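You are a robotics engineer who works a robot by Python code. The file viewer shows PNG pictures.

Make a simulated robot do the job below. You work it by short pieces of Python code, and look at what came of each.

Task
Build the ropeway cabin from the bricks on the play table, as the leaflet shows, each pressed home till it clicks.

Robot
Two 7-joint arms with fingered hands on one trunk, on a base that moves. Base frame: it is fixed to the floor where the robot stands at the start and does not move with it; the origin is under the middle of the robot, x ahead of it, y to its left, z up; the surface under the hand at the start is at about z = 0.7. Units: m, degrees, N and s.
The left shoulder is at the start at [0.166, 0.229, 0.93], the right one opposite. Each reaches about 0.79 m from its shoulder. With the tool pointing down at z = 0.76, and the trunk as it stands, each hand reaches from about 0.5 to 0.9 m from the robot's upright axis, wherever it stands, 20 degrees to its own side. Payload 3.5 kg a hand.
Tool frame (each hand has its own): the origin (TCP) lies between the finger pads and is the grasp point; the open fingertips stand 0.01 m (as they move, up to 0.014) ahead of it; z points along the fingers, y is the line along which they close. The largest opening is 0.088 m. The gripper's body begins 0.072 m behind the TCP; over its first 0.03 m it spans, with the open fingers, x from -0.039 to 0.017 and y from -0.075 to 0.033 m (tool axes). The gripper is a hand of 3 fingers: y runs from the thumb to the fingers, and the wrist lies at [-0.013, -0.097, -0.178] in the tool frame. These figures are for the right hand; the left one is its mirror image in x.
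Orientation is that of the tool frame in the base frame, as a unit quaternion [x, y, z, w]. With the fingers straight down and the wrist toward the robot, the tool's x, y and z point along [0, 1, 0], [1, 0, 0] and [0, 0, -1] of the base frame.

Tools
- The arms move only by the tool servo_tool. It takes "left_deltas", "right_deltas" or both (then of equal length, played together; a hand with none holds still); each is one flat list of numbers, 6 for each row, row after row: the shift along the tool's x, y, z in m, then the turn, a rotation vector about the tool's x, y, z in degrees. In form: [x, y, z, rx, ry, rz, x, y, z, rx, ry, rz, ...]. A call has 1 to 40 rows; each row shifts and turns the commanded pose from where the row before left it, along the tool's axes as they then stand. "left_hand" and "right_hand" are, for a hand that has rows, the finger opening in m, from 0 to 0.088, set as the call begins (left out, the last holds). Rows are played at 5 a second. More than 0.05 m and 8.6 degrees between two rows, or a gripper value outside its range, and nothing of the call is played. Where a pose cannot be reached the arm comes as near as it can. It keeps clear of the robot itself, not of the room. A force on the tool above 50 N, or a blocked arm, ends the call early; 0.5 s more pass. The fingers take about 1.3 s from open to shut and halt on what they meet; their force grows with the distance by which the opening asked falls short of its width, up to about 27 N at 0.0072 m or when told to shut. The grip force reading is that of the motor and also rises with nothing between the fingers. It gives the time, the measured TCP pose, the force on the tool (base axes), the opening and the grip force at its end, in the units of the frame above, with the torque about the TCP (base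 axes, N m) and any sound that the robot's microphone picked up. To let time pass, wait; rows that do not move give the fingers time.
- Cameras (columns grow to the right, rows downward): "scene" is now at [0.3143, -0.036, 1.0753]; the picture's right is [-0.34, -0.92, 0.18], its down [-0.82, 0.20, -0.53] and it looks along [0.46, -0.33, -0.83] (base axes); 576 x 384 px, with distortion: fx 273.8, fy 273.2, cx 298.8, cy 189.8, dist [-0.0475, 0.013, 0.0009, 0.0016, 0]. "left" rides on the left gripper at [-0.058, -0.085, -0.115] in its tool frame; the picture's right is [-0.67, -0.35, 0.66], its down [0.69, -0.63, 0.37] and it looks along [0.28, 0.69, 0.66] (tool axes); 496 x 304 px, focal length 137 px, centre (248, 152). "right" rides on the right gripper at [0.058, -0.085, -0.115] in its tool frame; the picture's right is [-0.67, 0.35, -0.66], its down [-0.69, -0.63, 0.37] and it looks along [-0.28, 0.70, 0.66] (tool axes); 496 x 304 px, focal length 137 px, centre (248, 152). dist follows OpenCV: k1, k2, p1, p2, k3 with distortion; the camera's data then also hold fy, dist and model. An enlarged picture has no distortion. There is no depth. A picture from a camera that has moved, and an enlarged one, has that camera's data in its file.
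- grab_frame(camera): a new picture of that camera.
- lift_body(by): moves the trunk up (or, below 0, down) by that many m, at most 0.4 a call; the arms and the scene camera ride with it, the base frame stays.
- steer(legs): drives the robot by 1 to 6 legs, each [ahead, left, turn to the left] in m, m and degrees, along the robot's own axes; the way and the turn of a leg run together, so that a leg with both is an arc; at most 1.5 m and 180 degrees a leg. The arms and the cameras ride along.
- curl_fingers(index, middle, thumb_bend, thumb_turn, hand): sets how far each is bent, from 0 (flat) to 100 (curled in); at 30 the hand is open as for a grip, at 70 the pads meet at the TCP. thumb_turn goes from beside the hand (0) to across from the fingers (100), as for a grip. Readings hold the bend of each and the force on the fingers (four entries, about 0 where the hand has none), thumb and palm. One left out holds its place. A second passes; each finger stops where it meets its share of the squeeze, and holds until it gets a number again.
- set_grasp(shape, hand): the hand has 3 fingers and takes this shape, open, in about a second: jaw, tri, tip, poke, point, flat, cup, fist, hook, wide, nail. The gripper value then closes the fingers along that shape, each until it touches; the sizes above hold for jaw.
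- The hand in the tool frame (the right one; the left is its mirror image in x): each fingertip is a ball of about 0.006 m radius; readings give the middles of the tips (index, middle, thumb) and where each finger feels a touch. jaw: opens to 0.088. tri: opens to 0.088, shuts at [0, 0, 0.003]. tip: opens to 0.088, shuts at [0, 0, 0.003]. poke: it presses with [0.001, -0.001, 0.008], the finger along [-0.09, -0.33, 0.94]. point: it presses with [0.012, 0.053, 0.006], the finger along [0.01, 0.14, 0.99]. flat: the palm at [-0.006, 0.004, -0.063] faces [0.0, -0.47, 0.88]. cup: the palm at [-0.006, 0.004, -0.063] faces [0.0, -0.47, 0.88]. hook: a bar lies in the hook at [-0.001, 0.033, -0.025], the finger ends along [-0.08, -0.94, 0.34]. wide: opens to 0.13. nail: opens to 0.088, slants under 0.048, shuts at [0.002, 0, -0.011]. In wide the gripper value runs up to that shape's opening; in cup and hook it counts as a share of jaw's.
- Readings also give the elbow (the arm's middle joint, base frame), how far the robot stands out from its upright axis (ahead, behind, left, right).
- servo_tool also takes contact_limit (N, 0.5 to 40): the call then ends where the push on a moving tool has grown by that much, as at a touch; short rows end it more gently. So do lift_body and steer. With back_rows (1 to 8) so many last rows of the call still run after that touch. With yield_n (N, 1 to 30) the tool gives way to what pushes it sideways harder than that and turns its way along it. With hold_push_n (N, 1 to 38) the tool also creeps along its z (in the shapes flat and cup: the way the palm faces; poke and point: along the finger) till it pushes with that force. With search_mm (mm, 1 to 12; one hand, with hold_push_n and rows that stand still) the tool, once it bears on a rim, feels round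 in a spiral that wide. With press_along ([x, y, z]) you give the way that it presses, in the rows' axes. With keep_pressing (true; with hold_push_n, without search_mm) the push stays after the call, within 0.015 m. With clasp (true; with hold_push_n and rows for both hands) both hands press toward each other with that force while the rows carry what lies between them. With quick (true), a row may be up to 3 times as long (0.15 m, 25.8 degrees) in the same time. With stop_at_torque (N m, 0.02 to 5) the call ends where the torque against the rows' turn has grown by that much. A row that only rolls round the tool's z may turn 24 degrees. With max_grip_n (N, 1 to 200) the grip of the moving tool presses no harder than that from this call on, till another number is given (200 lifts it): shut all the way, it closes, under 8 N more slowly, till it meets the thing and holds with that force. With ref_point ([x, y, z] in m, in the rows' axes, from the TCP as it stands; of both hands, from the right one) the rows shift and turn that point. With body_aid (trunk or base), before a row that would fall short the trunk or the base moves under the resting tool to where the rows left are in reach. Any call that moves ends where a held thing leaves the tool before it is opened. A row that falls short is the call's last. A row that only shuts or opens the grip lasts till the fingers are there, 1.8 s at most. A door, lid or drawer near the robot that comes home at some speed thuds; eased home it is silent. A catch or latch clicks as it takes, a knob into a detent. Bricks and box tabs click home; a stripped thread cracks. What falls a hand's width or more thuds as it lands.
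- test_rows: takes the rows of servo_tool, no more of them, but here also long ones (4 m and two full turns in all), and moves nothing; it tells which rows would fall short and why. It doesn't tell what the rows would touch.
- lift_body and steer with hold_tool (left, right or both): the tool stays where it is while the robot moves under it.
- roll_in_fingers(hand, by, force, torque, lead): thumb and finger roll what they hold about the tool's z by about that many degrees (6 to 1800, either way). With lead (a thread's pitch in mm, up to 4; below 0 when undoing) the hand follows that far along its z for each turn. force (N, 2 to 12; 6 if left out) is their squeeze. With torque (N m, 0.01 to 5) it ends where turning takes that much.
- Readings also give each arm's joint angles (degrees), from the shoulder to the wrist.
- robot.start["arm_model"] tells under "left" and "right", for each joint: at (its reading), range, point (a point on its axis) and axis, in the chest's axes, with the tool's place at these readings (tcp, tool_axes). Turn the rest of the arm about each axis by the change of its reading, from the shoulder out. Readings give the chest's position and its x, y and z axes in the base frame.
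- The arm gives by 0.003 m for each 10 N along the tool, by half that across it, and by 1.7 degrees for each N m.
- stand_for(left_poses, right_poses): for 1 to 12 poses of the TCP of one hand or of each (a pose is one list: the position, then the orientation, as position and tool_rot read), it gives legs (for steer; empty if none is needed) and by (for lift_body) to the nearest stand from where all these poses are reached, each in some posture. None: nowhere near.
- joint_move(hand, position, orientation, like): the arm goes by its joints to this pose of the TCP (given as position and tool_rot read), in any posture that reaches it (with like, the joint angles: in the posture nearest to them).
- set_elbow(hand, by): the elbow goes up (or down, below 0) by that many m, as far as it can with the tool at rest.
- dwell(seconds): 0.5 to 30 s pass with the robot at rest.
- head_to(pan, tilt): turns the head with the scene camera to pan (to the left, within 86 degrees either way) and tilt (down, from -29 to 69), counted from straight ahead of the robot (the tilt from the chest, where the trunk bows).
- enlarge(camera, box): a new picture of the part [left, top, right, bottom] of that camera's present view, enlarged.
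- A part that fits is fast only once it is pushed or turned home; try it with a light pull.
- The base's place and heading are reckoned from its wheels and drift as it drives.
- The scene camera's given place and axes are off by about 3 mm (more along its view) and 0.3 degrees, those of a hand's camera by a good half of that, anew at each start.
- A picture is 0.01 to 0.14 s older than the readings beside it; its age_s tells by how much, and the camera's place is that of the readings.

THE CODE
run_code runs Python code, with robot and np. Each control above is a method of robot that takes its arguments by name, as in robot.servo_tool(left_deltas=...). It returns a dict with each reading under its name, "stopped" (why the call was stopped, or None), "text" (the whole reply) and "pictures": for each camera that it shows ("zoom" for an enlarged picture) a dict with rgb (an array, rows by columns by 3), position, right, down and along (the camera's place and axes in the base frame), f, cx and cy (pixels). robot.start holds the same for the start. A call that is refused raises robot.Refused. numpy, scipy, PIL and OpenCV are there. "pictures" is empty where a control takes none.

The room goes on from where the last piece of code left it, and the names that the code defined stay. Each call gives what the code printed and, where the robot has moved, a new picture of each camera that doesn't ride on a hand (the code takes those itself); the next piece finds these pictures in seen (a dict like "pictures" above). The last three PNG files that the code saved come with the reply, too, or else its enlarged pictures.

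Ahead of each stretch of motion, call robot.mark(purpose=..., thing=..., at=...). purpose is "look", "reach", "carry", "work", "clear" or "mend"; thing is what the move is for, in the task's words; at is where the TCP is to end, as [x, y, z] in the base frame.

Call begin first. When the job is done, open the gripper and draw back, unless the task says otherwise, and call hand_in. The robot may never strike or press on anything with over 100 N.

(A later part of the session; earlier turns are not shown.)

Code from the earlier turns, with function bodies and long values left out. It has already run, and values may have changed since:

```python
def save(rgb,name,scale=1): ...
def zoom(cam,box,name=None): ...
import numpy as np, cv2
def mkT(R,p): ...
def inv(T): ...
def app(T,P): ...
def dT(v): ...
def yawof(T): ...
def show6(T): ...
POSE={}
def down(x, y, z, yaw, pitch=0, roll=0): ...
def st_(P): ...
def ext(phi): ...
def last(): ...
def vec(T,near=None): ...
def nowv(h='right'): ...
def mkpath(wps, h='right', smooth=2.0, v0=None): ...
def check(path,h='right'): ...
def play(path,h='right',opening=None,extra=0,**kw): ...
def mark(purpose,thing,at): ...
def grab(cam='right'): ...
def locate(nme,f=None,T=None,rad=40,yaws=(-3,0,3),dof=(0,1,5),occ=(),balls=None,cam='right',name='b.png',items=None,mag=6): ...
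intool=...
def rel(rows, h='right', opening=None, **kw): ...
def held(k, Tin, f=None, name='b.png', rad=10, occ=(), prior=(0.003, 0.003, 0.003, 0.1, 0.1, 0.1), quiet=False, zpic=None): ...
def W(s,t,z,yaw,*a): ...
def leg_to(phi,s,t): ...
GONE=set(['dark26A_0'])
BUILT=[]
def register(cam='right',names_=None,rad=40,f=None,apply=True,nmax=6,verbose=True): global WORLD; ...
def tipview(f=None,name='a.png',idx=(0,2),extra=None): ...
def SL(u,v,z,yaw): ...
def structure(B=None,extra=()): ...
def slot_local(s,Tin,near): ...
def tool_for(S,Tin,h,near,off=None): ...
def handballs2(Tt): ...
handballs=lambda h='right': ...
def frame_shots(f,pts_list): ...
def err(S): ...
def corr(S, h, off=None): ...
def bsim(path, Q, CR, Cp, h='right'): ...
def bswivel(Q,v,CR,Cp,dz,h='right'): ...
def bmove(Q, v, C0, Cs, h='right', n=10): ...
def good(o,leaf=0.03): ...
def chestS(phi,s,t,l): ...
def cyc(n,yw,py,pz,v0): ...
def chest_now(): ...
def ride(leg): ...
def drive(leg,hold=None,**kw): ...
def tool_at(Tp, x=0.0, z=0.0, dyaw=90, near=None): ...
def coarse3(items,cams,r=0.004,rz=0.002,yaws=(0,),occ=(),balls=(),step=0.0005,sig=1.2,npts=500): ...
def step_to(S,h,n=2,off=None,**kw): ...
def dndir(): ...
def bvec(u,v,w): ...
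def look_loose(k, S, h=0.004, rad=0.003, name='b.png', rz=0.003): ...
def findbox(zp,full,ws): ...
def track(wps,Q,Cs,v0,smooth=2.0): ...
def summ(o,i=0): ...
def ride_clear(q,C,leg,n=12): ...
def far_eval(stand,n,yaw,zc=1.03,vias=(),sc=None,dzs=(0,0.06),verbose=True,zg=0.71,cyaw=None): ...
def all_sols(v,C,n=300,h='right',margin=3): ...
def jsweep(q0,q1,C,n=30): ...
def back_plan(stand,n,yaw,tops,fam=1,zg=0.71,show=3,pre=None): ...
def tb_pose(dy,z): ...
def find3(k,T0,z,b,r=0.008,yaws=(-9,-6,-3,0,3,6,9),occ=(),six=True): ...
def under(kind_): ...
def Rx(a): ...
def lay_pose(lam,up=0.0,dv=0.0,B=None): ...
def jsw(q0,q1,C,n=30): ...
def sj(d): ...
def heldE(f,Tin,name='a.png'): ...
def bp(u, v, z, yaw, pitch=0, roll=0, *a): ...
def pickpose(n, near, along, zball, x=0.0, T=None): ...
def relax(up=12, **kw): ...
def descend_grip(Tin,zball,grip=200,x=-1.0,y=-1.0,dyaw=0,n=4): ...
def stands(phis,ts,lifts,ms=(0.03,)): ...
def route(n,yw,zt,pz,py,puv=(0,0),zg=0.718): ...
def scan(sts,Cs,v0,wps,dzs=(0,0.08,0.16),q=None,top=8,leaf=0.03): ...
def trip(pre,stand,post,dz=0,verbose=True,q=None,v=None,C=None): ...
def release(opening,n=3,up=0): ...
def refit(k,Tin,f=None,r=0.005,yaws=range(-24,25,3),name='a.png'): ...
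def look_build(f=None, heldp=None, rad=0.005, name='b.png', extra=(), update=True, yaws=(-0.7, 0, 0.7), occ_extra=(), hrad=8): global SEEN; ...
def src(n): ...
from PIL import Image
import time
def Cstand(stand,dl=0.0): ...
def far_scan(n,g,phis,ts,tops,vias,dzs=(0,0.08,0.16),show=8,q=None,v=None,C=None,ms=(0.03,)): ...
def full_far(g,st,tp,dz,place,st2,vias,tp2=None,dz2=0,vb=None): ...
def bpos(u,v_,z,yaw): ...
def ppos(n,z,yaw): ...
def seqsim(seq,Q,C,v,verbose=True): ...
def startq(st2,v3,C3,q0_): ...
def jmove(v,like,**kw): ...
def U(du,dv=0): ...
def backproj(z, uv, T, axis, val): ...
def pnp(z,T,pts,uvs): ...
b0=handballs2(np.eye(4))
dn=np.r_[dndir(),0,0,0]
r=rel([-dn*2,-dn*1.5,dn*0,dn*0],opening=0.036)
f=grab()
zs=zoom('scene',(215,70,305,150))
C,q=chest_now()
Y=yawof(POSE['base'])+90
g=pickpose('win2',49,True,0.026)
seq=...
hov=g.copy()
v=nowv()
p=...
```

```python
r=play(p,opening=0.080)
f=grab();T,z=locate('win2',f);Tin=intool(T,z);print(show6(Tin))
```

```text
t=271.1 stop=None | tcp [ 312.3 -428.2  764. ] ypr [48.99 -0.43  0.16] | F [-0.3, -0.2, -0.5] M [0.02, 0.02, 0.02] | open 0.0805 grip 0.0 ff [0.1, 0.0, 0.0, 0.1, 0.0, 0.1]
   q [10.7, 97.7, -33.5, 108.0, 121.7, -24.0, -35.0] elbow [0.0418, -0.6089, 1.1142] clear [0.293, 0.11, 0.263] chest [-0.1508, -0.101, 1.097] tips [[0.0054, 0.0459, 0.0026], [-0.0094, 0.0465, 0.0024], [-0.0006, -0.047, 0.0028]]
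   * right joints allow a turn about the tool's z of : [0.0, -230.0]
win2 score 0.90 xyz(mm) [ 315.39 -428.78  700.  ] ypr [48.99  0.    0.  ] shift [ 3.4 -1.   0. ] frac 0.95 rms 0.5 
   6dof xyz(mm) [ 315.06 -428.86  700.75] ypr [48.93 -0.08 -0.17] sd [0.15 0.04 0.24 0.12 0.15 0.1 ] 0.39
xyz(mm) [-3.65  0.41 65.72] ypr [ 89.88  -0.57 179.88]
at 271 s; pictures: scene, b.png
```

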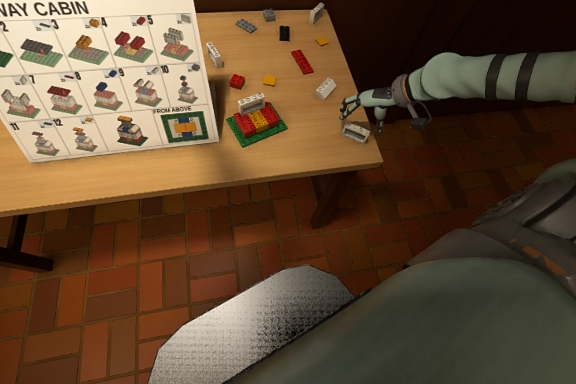

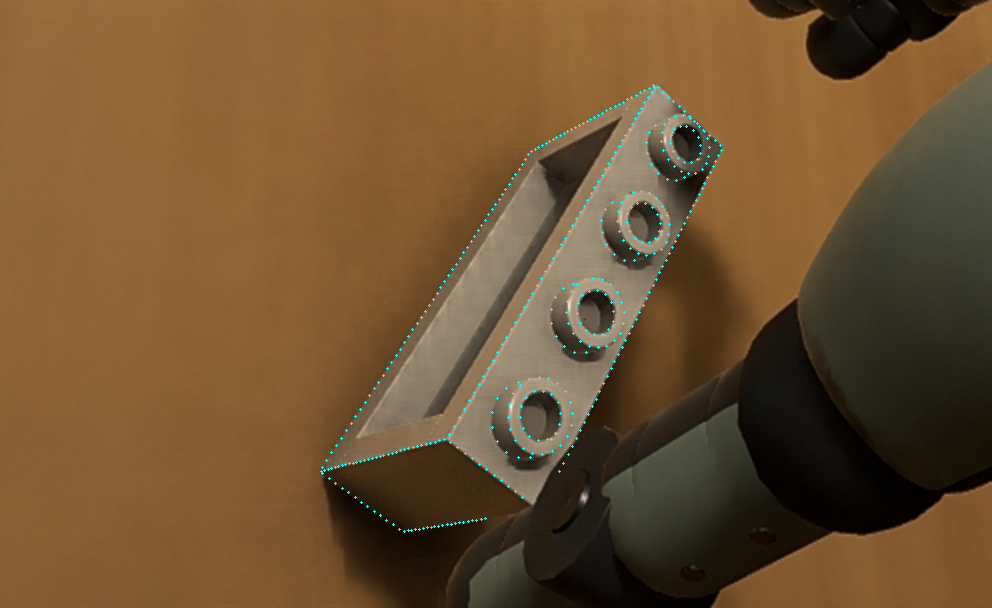

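```python
def approach(k,Tin,zball,x=-1.9,y=-0.5,short=0,dyaw=0,name='b.png'):
    d=np.array([Tin[0,3]*1000-x,Tin[1,3]*1000-y,Tin[2,3]*1000-zball-3-short,0,0,dyaw])
    r=rel([d*[0.6,0.6,0.4,0,0,0.6],d*[0.4,0.4,0.4,0,0,0.4],d*[0,0,0.2,0,0,0]])
    T=inv(dT(np.r_[d[:3]/1000,np.radians(d[3:])]))@Tin
    return held(k,T,name=name)[0]
Tin=approach('win',Tin,30,short=3)
```

```text
t=272.1 stop=None | tcp [ 314.3 -426.5  733.8] ypr [48.85 -0.28  0.23] | F [-0.8, 0.2, 0.1] M [0.02, -0.02, 0.01] | open 0.0805 grip 0.1 ff [0.1, 0.0, 0.0, 0.1, 0.1, 0.0]
   q [12.6, 92.0, -36.2, 104.4, 116.6, -24.5, -34.1] elbow [0.046, -0.6084, 1.0792] clear [0.288, 0.08, 0.264] chest [-0.1508, -0.1007, 1.0971] tips [[0.0054, 0.0459, 0.0026], [-0.0094, 0.0465, 0.0024], [-0.0006, -0.047, 0.0028]]
   * right joints allow a turn about the tool's z of : [0.0, -220.0]
held win xyz(mm) [-1.71 -1.31 34.53] ypr [ 89.94  -0.54 179.65] sd [0.17 0.05 0.21 0.12 0.14 0.1 ] frac 0.97 rms 0.46
at 272 s; pictures: scene, b.png
```

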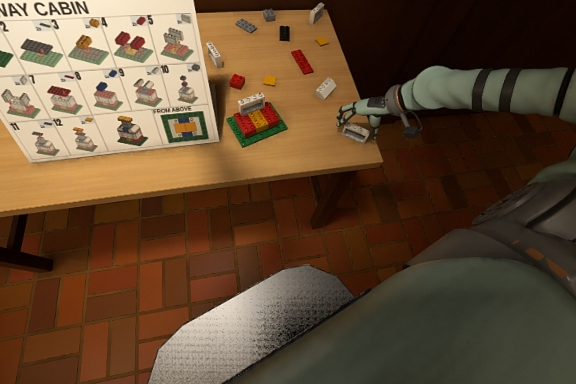

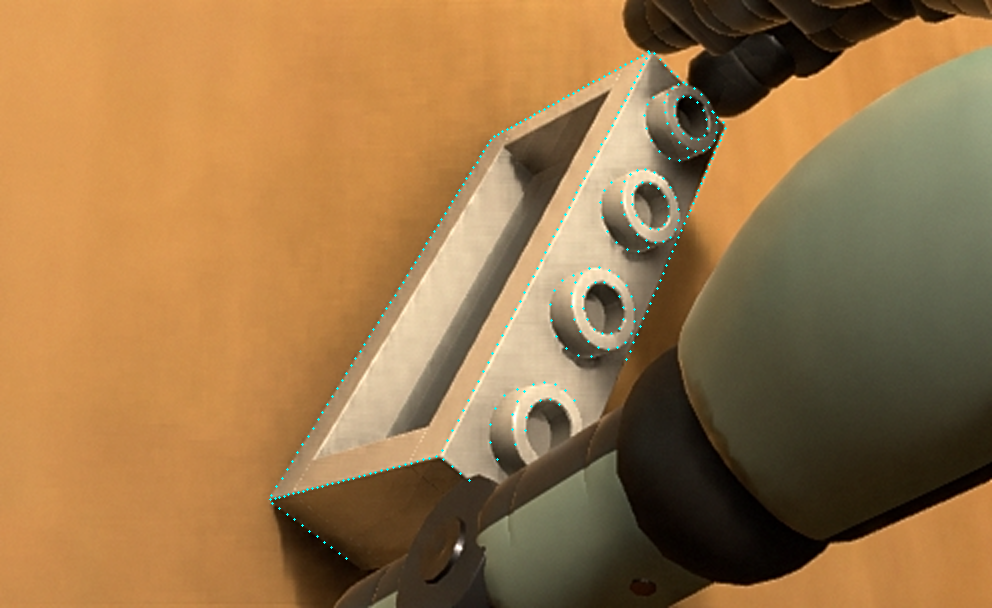

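```python
r=rel([(0,-0.6,1.5),(0,0,0),(0,0,0),(0,0,0)],opening=0.0,max_grip_n=11)
Tin=mkT(np.eye(3),[0,0.0006,-0.0015])@Tin
Tin,z=held('win',Tin)
print((app(inv(Tin),np.array(last()['right_fingertips']))*1000).round(1))
```

```text
t=273.3 stop=None | tcp [ 313.6 -428.6  732.6] ypr [48.85 -0.28  0.23] | F [-0.3, 0.3, -0.1] M [0.0, 0.0, 0.03] | open 0.0659 grip 7.8 ff [0.8, 0.0, 0.1, 0.1, 0.8, 0.0]
   q [12.6, 91.7, -36.2, 104.2, 116.5, -24.6, -34.2] elbow [0.0476, -0.6106, 1.0798] clear [0.29, 0.079, 0.264] chest [-0.1508, -0.1007, 1.0971] tips [[0.0057, 0.0359, 0.004], [-0.0087, 0.0372, 0.0039], [-0.0003, -0.0381, 0.0041]]
   * left_mean force : [0.05, -0.07, -0.04]
   * right_mean force : [0.27, -0.27, -0.01]
   * right_touch : [[0.005, 0.0312, 0.0038], None, [-0.0008, -0.0321, 0.0034]]
   * right joints allow a turn about the tool's z of : [0.0, -220.0]
held win xyz(mm) [-1.26 -1.02 32.31] ypr [ 9.0120e+01 -1.0000e-01  1.7986e+02] sd [0.18 0.06 0.21 0.13 0.16 0.11] frac 0.98 rms 0.45
[[ 36.9   7.   28.4]
 [ 38.2  -7.4  28.5]
 [-37.1   0.8  28.1]]
at 273 s; pictures: scene, b.png
```

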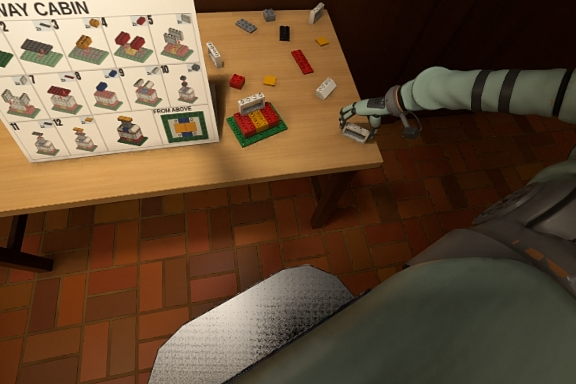

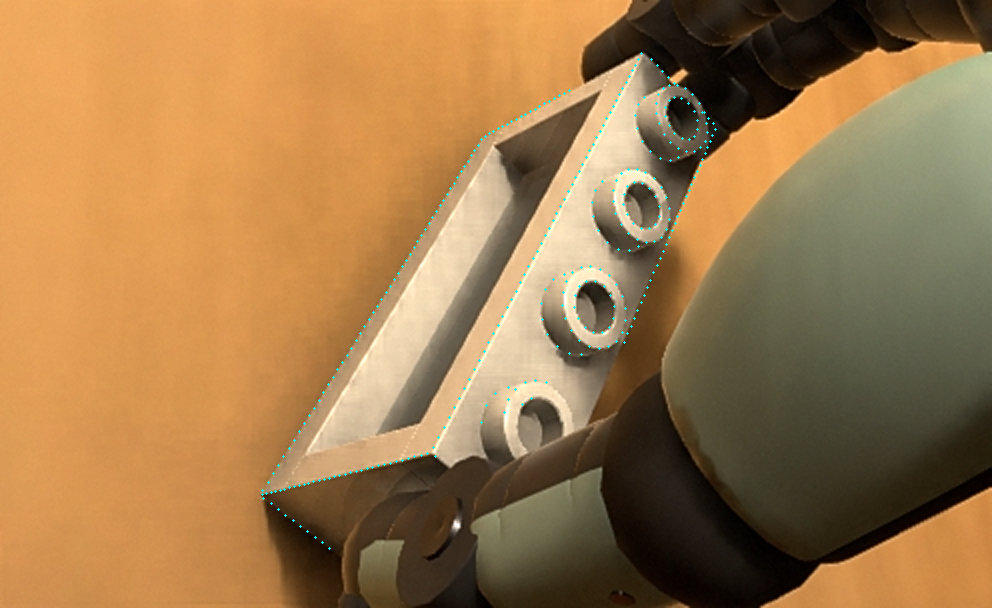

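```python
r=rel([(0,0,0)]*3)
Tin,z=held('win',Tin)
print((app(inv(Tin),np.array(last()['right_fingertips']))*1000).round(1))
```

```text
t=274.0 stop=None | tcp [ 313.6 -428.6  732.5] ypr [48.85 -0.28  0.23] | F [-0.3, -0.3, 0.1] M [0.03, 0.05, -0.01] | open 0.0582 grip 10.7 ff [6.2, 3.9, 0.0, 0.1, 10.6, 0.0]
   q [12.6, 91.7, -36.2, 104.2, 116.5, -24.6, -34.3] elbow [0.0477, -0.6107, 1.0805] clear [0.29, 0.079, 0.264] chest [-0.1508, -0.1008, 1.097] tips [[0.0048, 0.0359, 0.0039], [-0.0091, 0.0358, 0.0028], [0.0003, -0.0351, 0.0017]]
   * left_mean force : [-0.26, 0.22, 0.06]
   * right_mean force : [0.25, -0.04, 0.28]
   * right_touch : [[0.0052, 0.033, 0.0031], [-0.0083, 0.0332, 0.003], [0.0002, -0.0305, 0.0022]]
   * right joints allow a turn about the tool's z of : [0.0, -220.0]
held win xyz(mm) [-1.64  0.08 31.52] ypr [ 90.    -0.38 178.15] sd [0.18 0.06 0.22 0.14 0.16 0.1 ] frac 0.97 rms 0.38
[[ 35.6   5.5  28. ]
 [ 35.5  -8.4  28.7]
 [-35.4   1.   29.6]]
at 274 s; pictures: scene, b.png
```

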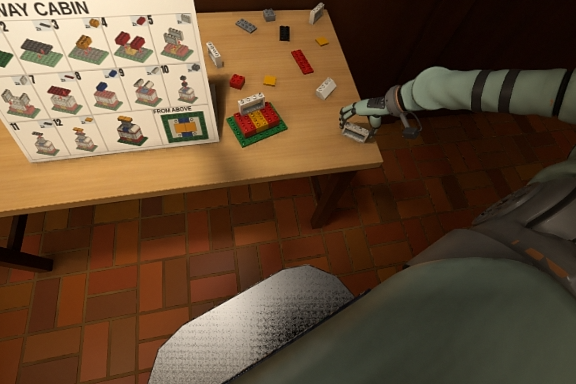

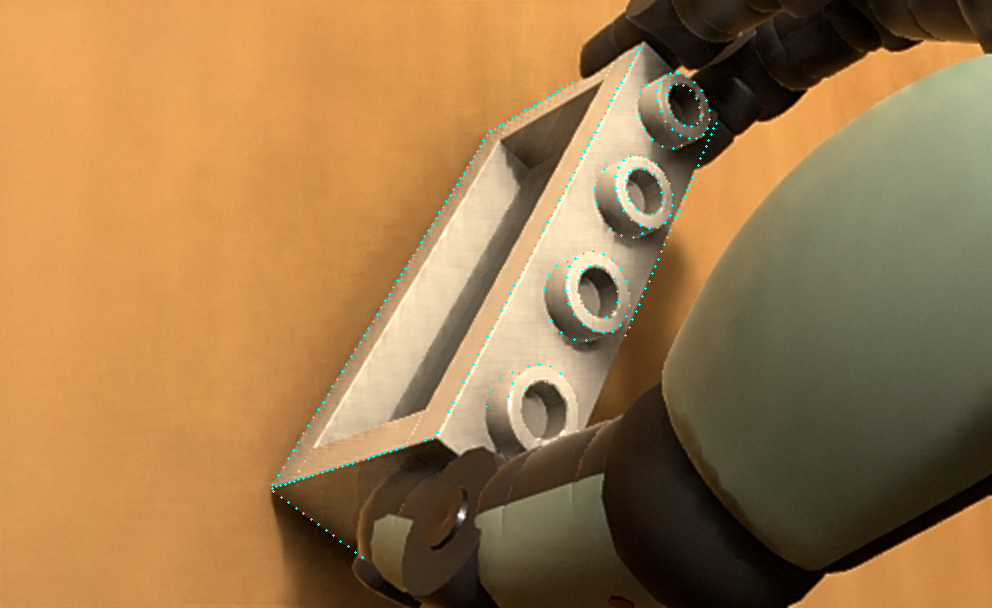

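```python
GONE.add('win2') if isinstance(GONE,set) else GONE.append('win2')
S=slot_local('wN',Tin,103);tgt=tool_for(S,Tin,0.014,103);print(tgt)
mark('carry','second window',tgt[:3])
v=nowv();up=(v[0],v[1],v[2]+0.035,v[3]);mid=tuple(0.5*(v[:2]+tgt[:2]))+(tgt[2]+0.012,0.5*(v[3]+tgt[3]))
p=mkpath([up,mid,tgt]);check(p)
r=play(p)
f=grab();look_build(f,heldp=('win',Tin),rad=0.006);Tin=SEEN['Tin'];err(S)
print((app(inv(Tin),np.array(last()['right_fingertips']))*1000).round(1))
```

```text
[  0.38410934  -0.20228418   0.77755069 103.10230016  -0.3789749
   1.84896502]
sim: rows 10 ikerr 0.0000 leaf 0.065@9 table/wall 0.089 self 0.224 jointmargin 35(j5) q_end [ 58.  55. -48.  79. 129. -83. -43.] elbow [ 0.198 -0.468  0.986]
test: every row is in reach
t=276.5 stop=None | tcp [ 382.3 -200.6  776.8] ypr [103.49  -0.22   1.82] | F [0.4, -0.2, -1.4] M [-0.01, 0.02, -0.04] | open 0.0546 grip 10.7 ff [8.5, 2.2, 0.0, 0.0, 8.7, 0.1]
   q [58.0, 55.6, -48.1, 80.5, 128.6, -82.5, -43.0] elbow [0.1949, -0.4693, 0.9872] clear [0.064, 0.123, 0.225] chest [-0.1486, -0.1009, 1.0951] tips [[0.0058, 0.0367, 0.0027], [-0.0097, 0.0318, 0.0024], [0.0, -0.0329, 0.0027]]
   * right_touch : [[0.0058, 0.0344, 0.003], [-0.0046, 0.0331, 0.001], [0.0006, -0.0293, 0.0015]]
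   * right joints allow a turn about the tool's z of : [150.0, -200.0]
held win xyz(mm) [-1.36  1.47 31.5 ] ypr [ 87.71  -0.58 177.39] sd [0.08 0.19 0.24 0.19 0.12 0.1 ] frac 0.97 rms 0.53
build score 0.94 xyz(mm) [ 410.79 -194.93  700.02] ypr [-77.03  -0.19  -0.19] moved [2.8 1.5 0. ] sd [0.11 0.08 0.12 0.08 0.1  0.04] frac 0.91 rms 0.53
off slot: u -3.26 v -4.82 up 13.76 mm | tilt about u 1.12 about v 0.07 yaw 2.75 deg
[[ 35.2   4.4  29.4]
 [ 29.7 -10.9  28.9]
 [-34.6   1.4  28.5]]
at 276 s; pictures: scene, b.png
```

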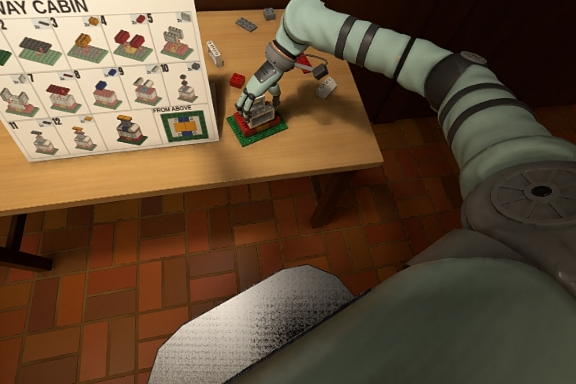

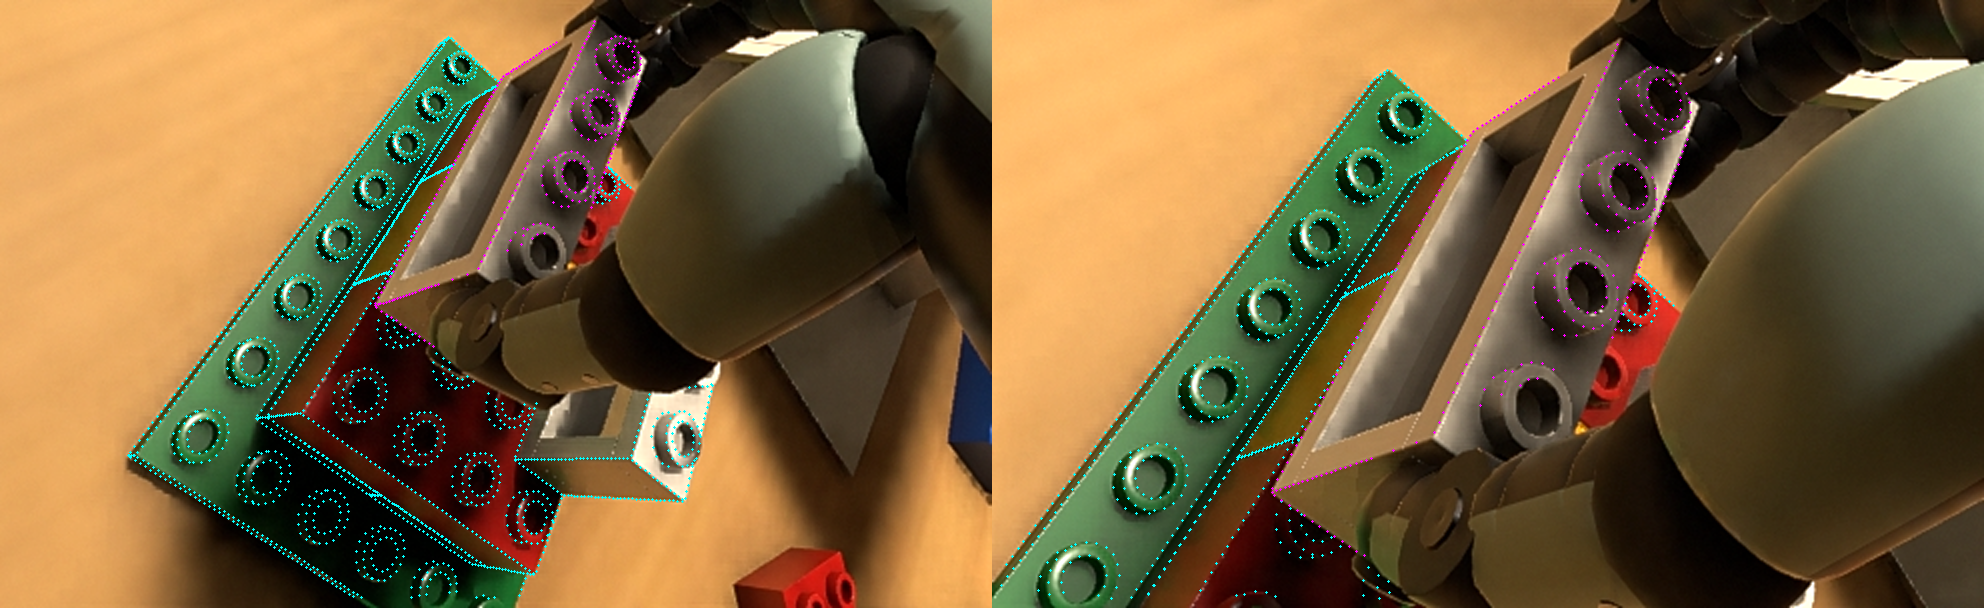

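```python
r=step_to(S,0.0056,n=2)
f=grab();look_build(f,heldp=('win',Tin),rad=0.003);Tin=SEEN['Tin'];err(S)
print((app(inv(Tin),np.array(last()['right_fingertips']))*1000).round(1))
```

```text
t=277.1 stop=None | tcp [ 389.  -204.2  765.8] ypr [ 1.0051e+02 -8.0000e-02  3.2200e+00] | F [0.3, -0.3, -0.3] M [-0.01, -0.01, -0.02] | open 0.0546 grip 10.9 ff [8.3, 2.1, 0.0, 0.1, 8.7, 0.0]
   q [58.0, 54.5, -48.5, 77.5, 128.2, -81.9, -42.4] elbow [0.1988, -0.4626, 0.9831] clear [0.059, 0.111, 0.223] chest [-0.1484, -0.1008, 1.0951] tips [[0.0058, 0.0367, 0.0027], [-0.0097, 0.0318, 0.0024], [0.0, -0.0329, 0.0027]]
   * right_touch : [[0.006, 0.0335, 0.0033], [-0.0056, 0.0335, 0.0009], [0.0002, -0.0289, 0.002]]
   * right joints allow a turn about the tool's z of : [150.0, -200.0]
held win xyz(mm) [-1.35  1.57 31.57] ypr [ 87.63  -0.6  177.49] sd [0.08 0.18 0.23 0.2  0.11 0.1 ] frac 0.97 rms 0.46
build score 0.99 xyz(mm) [ 412.38 -196.45  700.95] ypr [-7.706e+01 -4.000e-02  9.000e-02] moved [ 1.6 -1.5  1. ] sd [0.08 0.07 0.12 0.07 0.08 0.03] frac 0.92 rms 0.51
off slot: u 0.95 v 0.75 up 4.07 mm | tilt about u -0.69 about v -0.18 yaw -0.01 deg
[[ 35.1   4.4  29.5]
 [ 29.6 -10.9  29. ]
 [-34.7   1.5  28.6]]
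at 277 s; pictures: scene, b.png
```

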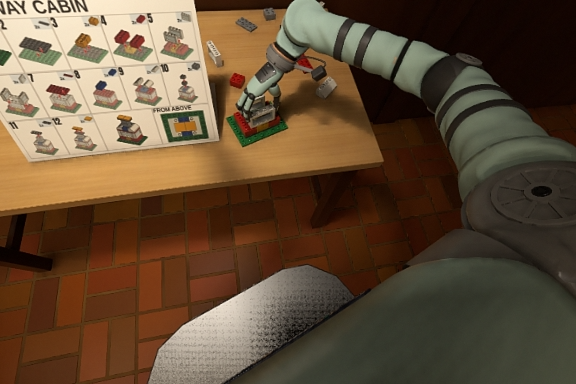

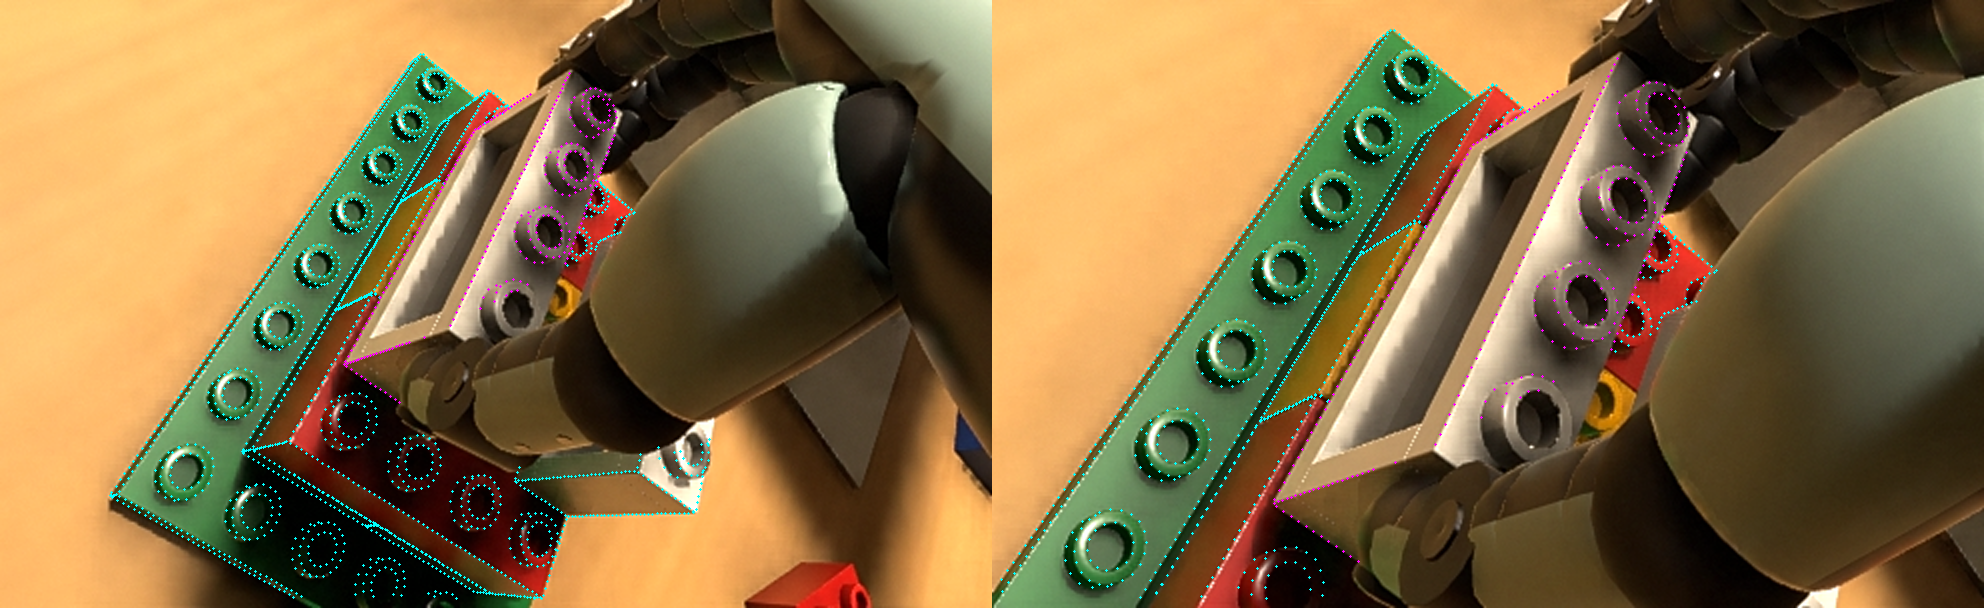

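```python
r=step_to(S,0.0046,n=1)
f=grab();look_build(f,heldp=('win',Tin),rad=0.002,hrad=3,name=None);Tin=SEEN['Tin'];err(S)
```

```text
t=277.8 stop=None | tcp [ 388.2 -203.8  768.7] ypr [100.74  -0.36   2.5 ] | F [0.4, -0.2, 0.0] M [-0.01, 0.02, 0.0] | open 0.0546 grip 10.4 ff [8.5, 2.3, 0.1, 0.0, 8.7, 0.0]
   q [57.6, 54.9, -48.1, 78.7, 127.7, -81.1, -42.5] elbow [0.1966, -0.4658, 0.9845] clear [0.06, 0.114, 0.224] chest [-0.1486, -0.1009, 1.0951] tips [[0.0058, 0.0367, 0.0027], [-0.0097, 0.0318, 0.0024], [0.0, -0.0329, 0.0027]]
   * right_touch : [[0.006, 0.0339, 0.0025], [-0.0053, 0.0334, 0.0008], [-0.0008, -0.029, 0.002]]
   * right joints allow a turn about the tool's z of : [150.0, -200.0]
held win xyz(mm) [-1.37  1.54 31.59] ypr [ 87.65  -0.63 177.43] sd [0.08 0.18 0.23 0.19 0.11 0.1 ] frac 0.97 rms 0.52
build score 0.99 xyz(mm) [ 412.3  -196.11  700.23] ypr [-77.03  -0.16  -0.26] moved [-0.1  0.3  0.2] sd [0.1  0.07 0.12 0.08 0.09 0.03] frac 0.92 rms 0.53
off slot: u 0.30 v -0.24 up 5.45 mm | tilt about u 0.29 about v 0.02 yaw 0.00 deg
at 278 s; pictures: scene, 952_zoom.png, 953_zoom.png
```

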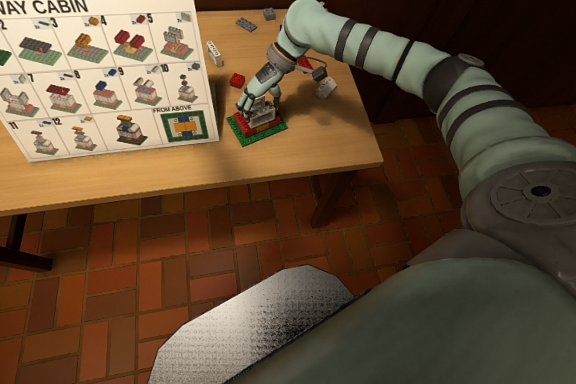

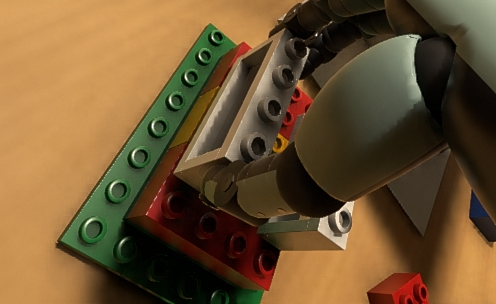

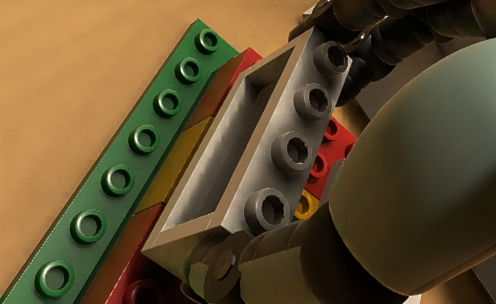

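```python
mark('work','second window',nowv()[:3]-[0,0,0.005])
d=corr(S,0.0046);dn=np.r_[dndir(),0,0,0]
r=rel([d,dn*2,dn*2,dn*2])
f=grab();look_build(f,heldp=('win',Tin),rad=0.003,hrad=8,name='b.png');Tin=SEEN['Tin'];err(S)
print((app(inv(Tin),np.array(last()['right_fingertips']))*1000).round(1))
```

```text
t=278.8 stop=None | tcp [ 388.3 -202.6  765.6] ypr [100.51  -0.34   2.39] | F [0.5, -0.1, 7.2] M [0.02, 0.01, 0.01] | open 0.0541 grip 10.9 ff [8.1, 4.4, 0.0, 0.0, 9.3, 0.1]
   q [57.3, 54.4, -48.1, 77.8, 127.5, -80.9, -43.2] elbow [0.1948, -0.4652, 0.9838] clear [0.059, 0.111, 0.223] chest [-0.1516, -0.1002, 1.0954] tips [[0.0055, 0.0367, 0.0036], [-0.0094, 0.0325, 0.0038], [0.0, -0.0329, 0.0027]]
   * right_touch : [[0.0039, 0.0335, 0.003], [-0.0054, 0.0332, 0.0025], [-0.0002, -0.0291, 0.0021]]
   * right joints allow a turn about the tool's z of : [150.0, -200.0]
held win xyz(mm) [-0.94  1.41 30.72] ypr [ 87.52  -0.84 178.15] sd [0.08 0.18 0.23 0.19 0.11 0.11] frac 0.95 rms 0.48
build score 0.98 xyz(mm) [ 412.29 -195.86  700.36] ypr [-7.69e+01 -9.00e-02 -5.00e-02] moved [-0.   0.3  0.4] sd [0.09 0.07 0.11 0.07 0.09 0.03] frac 0.92 rms 0.53
off slot: u -0.14 v 0.14 up 2.86 mm | tilt about u -0.42 about v -0.09 yaw 0.03 deg
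[[ 35.1   4.   27.8]
 [ 30.3 -10.7  27. ]
 [-34.6   1.5  27.6]]
at 279 s; pictures: scene, b.png
```

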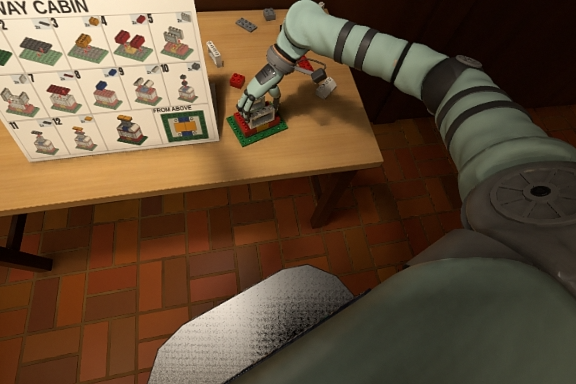

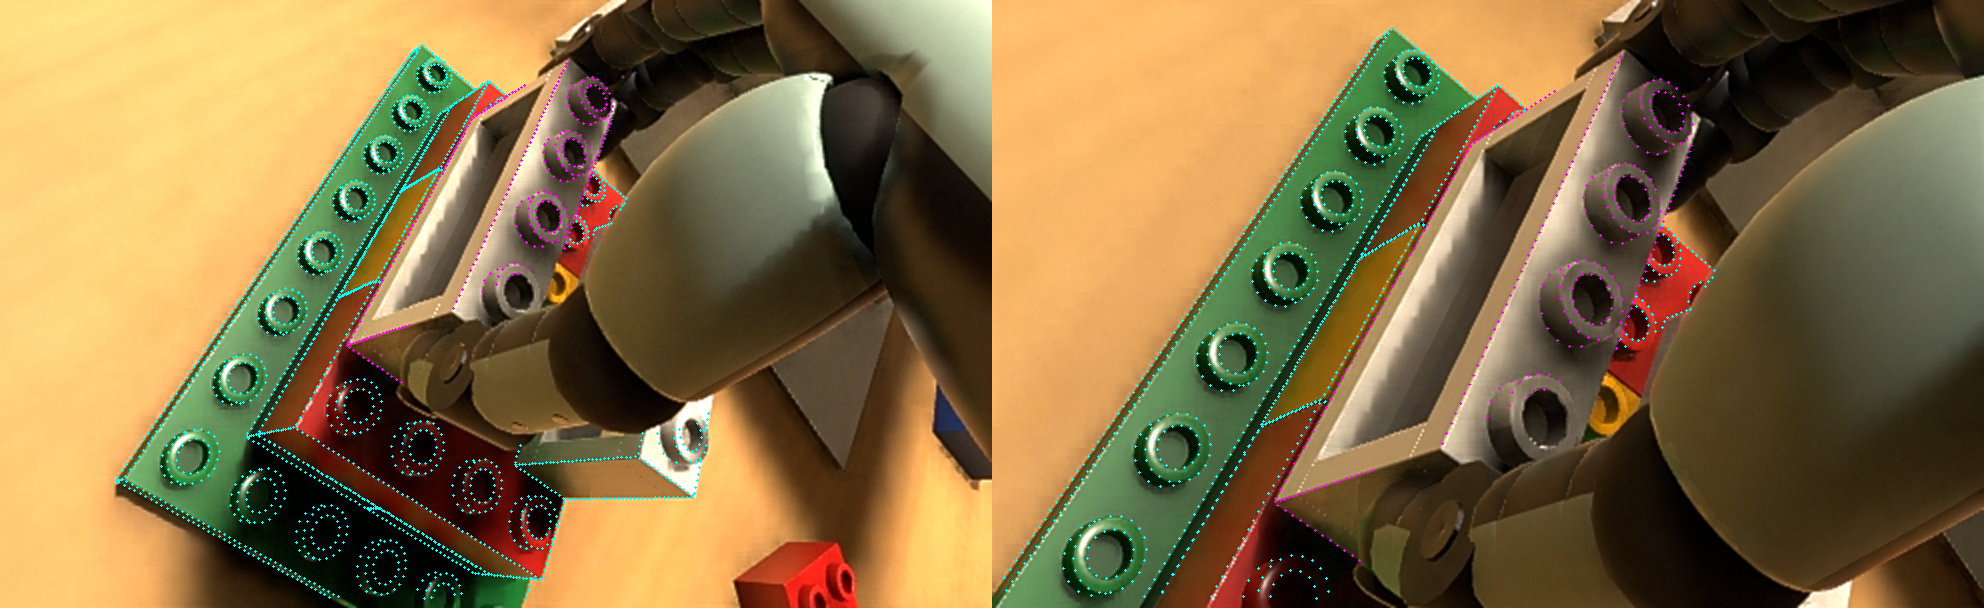

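```python
dn=np.r_[dndir(),0,0,0]
r=rel([dn*2]*4,opening=0.0,max_grip_n=16)
f=grab();look_build(f,heldp=('win',Tin),rad=0.003,hrad=10,name='b.png');Tin=SEEN['Tin'];err(S)
```

```text
t=279.8 stop=None | tcp [ 387.8 -203.9  760.6] ypr [100.51  -0.45   2.26] | F [3.1, -2.9, 17.8] M [-0.01, 0.01, 0.01] | open 0.0517 grip 15.5 ff [12.6, 3.8, 0.1, 0.0, 16.8, 0.1]
   q [57.0, 53.8, -48.0, 77.1, 127.1, -80.6, -43.9] elbow [0.1937, -0.461, 0.9816] clear [0.059, 0.106, 0.222] chest [-0.152, -0.1003, 1.0957] tips [[0.0055, 0.0367, 0.0036], [-0.01, 0.0294, 0.0037], [0.0, -0.0329, 0.0027]]
   * right_touch : [[0.0051, 0.0344, 0.0031], [-0.0048, 0.0312, 0.0023], [0.0002, -0.0299, 0.0019]]
   * right joints allow a turn about the tool's z of : [150.0, -190.0]
   * heard : click
held win xyz(mm) [-0.82  1.15 29.26] ypr [ 87.5   -0.75 177.73] sd [0.08 0.19 0.23 0.2  0.12 0.11] frac 0.96 rms 0.55
build score 1.03 xyz(mm) [ 411.87 -195.42  701.5 ] ypr [-7.698e+01 -3.000e-02  5.000e-02] moved [-0.4  0.4  1.5] sd [0.08 0.07 0.11 0.07 0.08 0.03] frac 0.92 rms 0.5
off slot: u -0.05 v 0.07 up -0.07 mm | tilt about u 0.05 about v 0.05 yaw 0.02 deg
at 280 s; pictures: scene, b.png
```

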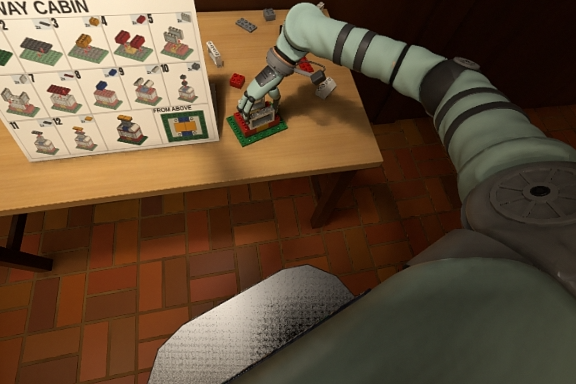

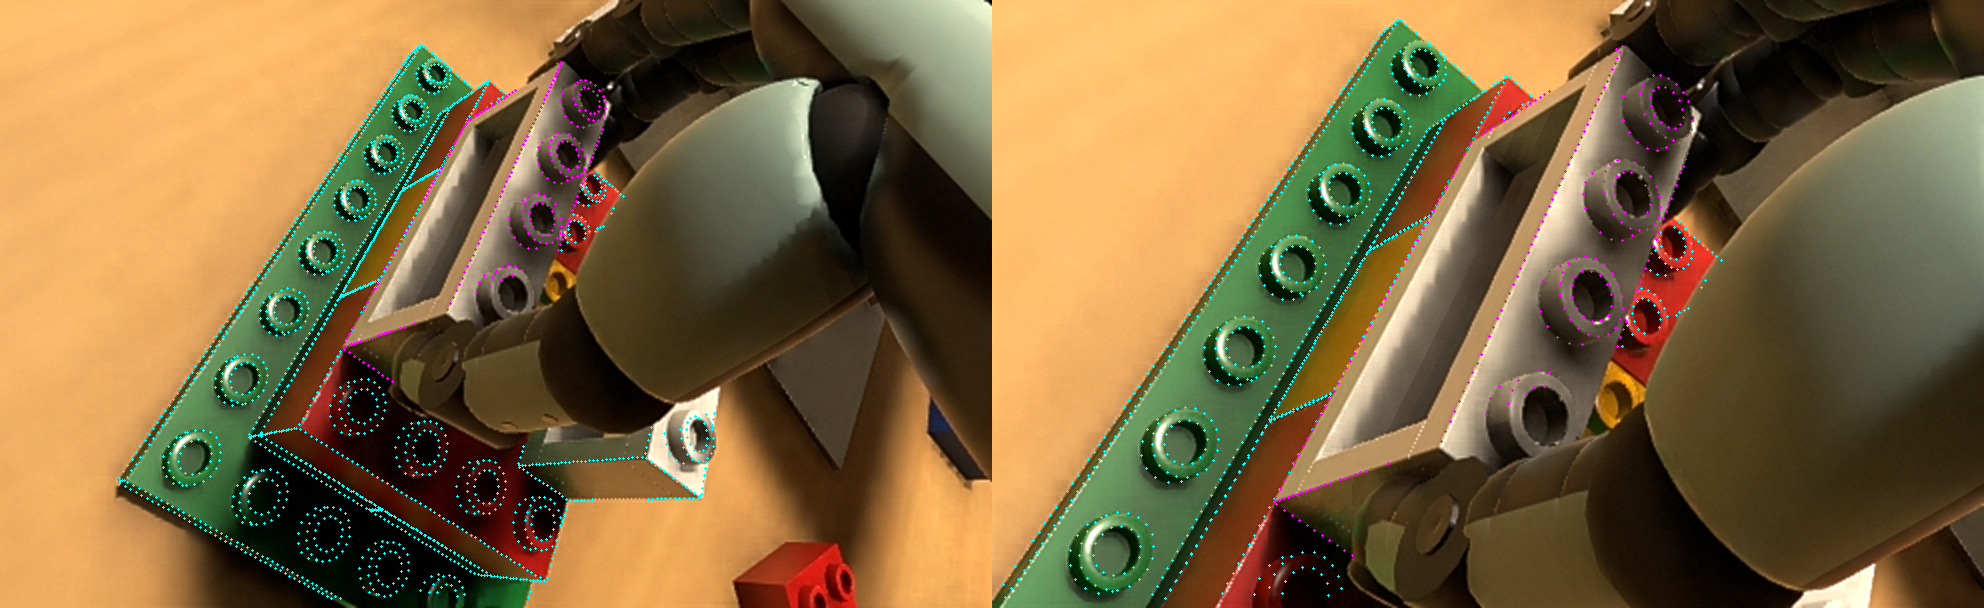

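```python
BUILT.append('wN');v=nowv();mark('clear','second window',(v[0],v[1],0.79))
r=release(0.078,n=4,up=28)
f=grab();look_build(f,rad=0.003,name=None);register(f=f,apply=False)
C,q=chest_now();v=nowv();Y=yawof(POSE['base'])+90
for n,along,near in (('win3',True,13),('win3',False,103),('win4',True,130),('win4',True,-50),('win4',False,40)):
    g=pickpose(n,near,along,0.028 if along else 0.016);qq,a,P=all_sols(g,C,n=100,margin=5)
    print(n,along,g.round(3),len(qq),(a.max().round(3),qq[a.argmax()].round(0)) if len(qq) else '')
```

```text
t=281.6 stop=None | tcp [ 389.2 -200.4  787.1] ypr [100.63  -0.35   2.38] | F [-0.7, -0.5, 0.9] M [-0.02, 0.02, 0.01] | open 0.0780 grip 0.0 ff [0.0, 0.1, 0.1, 0.0, 0.1, 0.0]
   q [58.9, 55.9, -47.8, 80.0, 128.7, -82.4, -40.2] elbow [0.1978, -0.4665, 0.9938] clear [0.061, 0.133, 0.225] chest [-0.1496, -0.1002, 1.0944] tips [[0.0046, 0.0454, 0.0038], [-0.0089, 0.0439, 0.0039], [0.0002, -0.0462, 0.0017]]
   * right joints allow a turn about the tool's z of : [150.0, -200.0]
build score 0.96 xyz(mm) [ 409.7  -196.25  700.21] ypr [-76.18  -0.11  -0.09] moved [-2.2 -0.8  0.2] sd [0.05 0.07 0.13 0.06 0.05 0.04] frac 0.89 rms 0.48
reg [('red22', 1.04, 0.94, [2.3, -2.9], 0.03), ('win3', 1.05, 0.94, [1.5, -3.1], 0.01)]
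shift mm [ 1.9 -3. ] yaw 0.02 resid 0.4
win3 True [ 0.66  -0.131  0.731 13.612  0.     0.   ] 0 
win3 False [  0.659  -0.131   0.719 103.612   0.      0.   ] 0 
win4 True [  0.792  -0.49    0.731 130.35    0.      0.   ] 0 
win4 True [  0.795  -0.49    0.731 -49.65    0.      0.   ] 0 
win4 False [ 0.793 -0.489  0.719 40.35   0.     0.   ] 0
at 282 s; pictures: scene, 967_zoom.png, 968_zoom.png, 969_zoom.png
```

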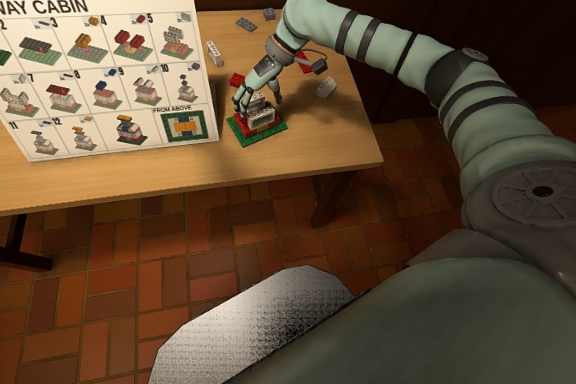

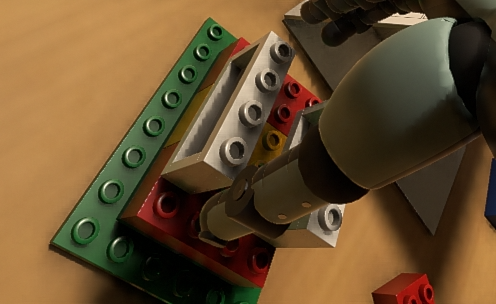

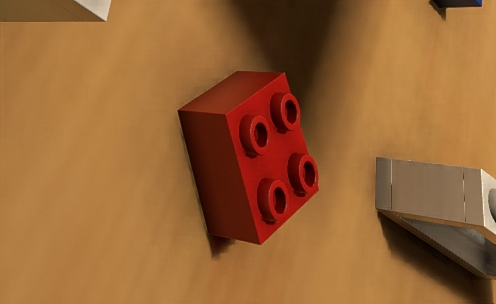

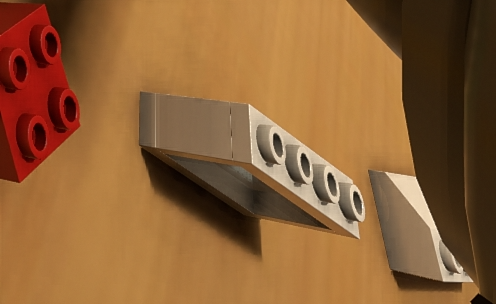

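```python
def stand_scan(sts,pre,post,show=6,leaf=0.02,q=None,v=None,C=None,jmax=25):
    C_,q_=chest_now();C=C_ if C is None else C;q=q_ if q is None else q;v=nowv() if v is None else v
    if pre:
        o,p=track(pre,q[None],C[None],v);q=o['Q'][0];v=p[-1];print('pre',summ(o))
    res=[]
    for st in sts:
        leg=leg_to(*st);M=ride(leg);rc=ride_clear(q,C,leg,n=6)
        if rc[0]<leaf or rc[2]<0.02: continue
        v2=vec(M@down(*v),v[3]+leg[2]);o,p=track(post,q[None],(M@C)[None],v2)
        if o['err'][0]<0.002 and o['leaf'][0]>leaf and o['self'][0]>0.02 and o['mar'][0]>4 and o['jump'][0]<jmax and o['tab'][0]>0.01:
            sc=min(o['leaf'][0],0.04)+0.0008*min(o['mar'][0],20)+0.0008*min(o['j4'][0],15)-0.0004*o['jump'][0]-0.01*np.hypot(leg[0],leg[1])
            res.append((sc,st,leg,rc,st_(v2[:3]).round(3),summ(o)))
    res.sort(key=lambda x:-x[0]);print(len(res),'ok of',len(sts))
    for r_ in res[:show]:print(' ',round(r_[0],3),r_[1],np.round(r_[2],2),r_[3],r_[4],'\n     ',r_[5])
    return res
def grid(phis,ss,ts): return [(ph,s,t) for ph in phis for s in ss for t in ts if -s-ext(ph)>0.025]
g=pickpose('win3',13,True,0.028)
post=[W(0.30,0.30,0.80,50),(g[0],g[1],0.775,g[3]),tuple(g),(g[0],g[1],0.775,g[3]),W(0.27,0.27,0.79,13),bpos(52,0,90,Y),bpos(42,0,64,Y)]
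t0=time.time()
res=stand_scan(grid((15,25,35,45),(-0.40,-0.36,-0.32,-0.28),(0.28,0.34,0.40)),[bpos(30,0,100,Y+70)],post);print(time.time()-t0)
```

```text
pre err 0.000 leaf 0.062 self 0.226 wall 0.134 mar 36 j4 60 jump 4 q [ 57.  61. -46.  84. 121. -71. -31.] elbow z 1.00
0 ok of 48
1.3551671504974365
at 282 s; pictures: none, as the robot has not moved
```

```python
for st in ((25,-0.36,0.34),(35,-0.32,0.34),(35,-0.32,0.40),(45,-0.3,0.34),(25,-0.32,0.28)):
    trip([bpos(30,0,100,Y+70)],st,post[:3]);
    C2=ride(leg_to(*st))@C
    for gg in (g,pickpose('win3',103,False,0.016),np.array(bpos(42,0,64,Y)+(0,0))):
        qq,a,P=all_sols(gg,C2,n=60,margin=5);print('     ',len(qq),(a.max().round(3),qq[a.argmax()].round(0)) if len(qq) else '')
```

```text
(25, -0.36, 0.34) [ 0.088 -0.017  6.604] 
  pre  err 0.000 leaf 0.062 self 0.226 wall 0.134 mar 36 j4 60 jump 4 q [ 57.  61. -46.  84. 121. -71. -31.] elbow z 1.00 
  ride [0.018 0.146 0.131] to [0.25  0.358 0.8  ] 90.0 
  post err 0.000 leaf 0.022 self 0.201 wall 0.077 mar 44 j4 42 jump 12 q [ 67.  42. -57.  56.  62. -55.  56.] elbow z 0.98 [False]
      51 (np.float64(0.042), array([ 60.,  36., -36.,  55.,  52., -63.,  48.]))
      0 
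      21 (np.float64(0.105), array([ 22.,  71., -32., 129.,  51., -80.,  89.]))
(35, -0.32, 0.34) [ 0.122 -0.043 16.604] 
  pre  err 0.000 leaf 0.062 self 0.226 wall 0.134 mar 36 j4 60 jump 4 q [ 57.  61. -46.  84. 121. -71. -31.] elbow z 1.00 
  ride [-0.012  0.146  0.087] to [0.277 0.464 0.8  ] 100.0 
  post err 0.000 leaf -0.003 self 0.232 wall 0.077 mar 44 j4 36 jump 15 q [ 49.  61. -48.  83.  56. -63.  74.] elbow z 0.98 [False]
      46 (np.float64(0.043), array([  48.,   60.,  -46.,   83., -159.,   64., -142.]))
      49 (np.float64(0.093), array([ 70.,  47., -71.,  23., 159., -85., -76.]))
      3 (np.float64(0.104), array([-61., 135.,  21., 137.,  21., -62., 155.]))
(35, -0.32, 0.4) [1.4900e-01 1.1000e-02 1.6604e+01] 
  pre  err 0.000 leaf 0.062 self 0.226 wall 0.134 mar 36 j4 60 jump 4 q [ 57.  61. -46.  84. 121. -71. -31.] elbow z 1.00 
  ride [-0.022  0.146  0.087] to [0.277 0.524 0.8  ] 100.0 
  post err 0.000 leaf -0.018 self 0.235 wall 0.077 mar 44 j4 37 jump 20 q [ 42.  68. -45.  88.  57. -57.  70.] elbow z 0.99 [False]
      37 (np.float64(0.043), array([  34.,   61.,  -29.,   87., -159.,   65., -152.]))
      39 (np.float64(0.093), array([ 57.,  51., -35.,  33., 133., -94., -69.]))
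      6 (np.float64(0.104), array([-48., 124.,   1., 138., 159.,  55., -59.]))
(45, -0.3, 0.34) [ 0.136 -0.064 26.604] 
  pre  err 0.000 leaf 0.062 self 0.226 wall 0.134 mar 36 j4 60 jump 4 q [ 57.  61. -46.  84. 121. -71. -31.] elbow z 1.00 
  ride [-0.022  0.146  0.069] to [0.267 0.565 0.8  ] 110.0 
  post err 0.001 leaf -0.019 self 0.235 wall 0.077 mar 35 j4 27 jump 28 q [ 32.  76. -40.  97.  54. -61.  85.] elbow z 1.01 [False]
      43 (np.float64(0.043), array([  32.,   76.,  -40.,   97., -159.,   61., -127.]))
      43 (np.float64(0.093), array([ 55.,  73., -70.,  57., 159., -66., -76.]))
      0 
(25, -0.32, 0.28) [ 0.103 -0.088  6.604] 
  pre  err 0.000 leaf 0.062 self 0.226 wall 0.134 mar 36 j4 60 jump 4 q [ 57.  61. -46.  84. 121. -71. -31.] elbow z 1.00 
  ride [0.061 0.146 0.091] to [0.29  0.298 0.8  ] 90.0 
  post err 0.000 leaf 0.022 self 0.191 wall 0.077 mar 45 j4 46 jump 14 q [ 68.  37. -58.  61.  56. -63.  68.] elbow z 0.97 [False]
      51 (np.float64(0.043), array([  67.,   36.,  -56.,   61., -159.,   63., -147.]))
      0 
      20 (np.float64(0.105), array([  10.,   -4.,    3.,  132.,   30., -112.,   38.]))
at 282 s; pictures: none, as the robot has not moved
```

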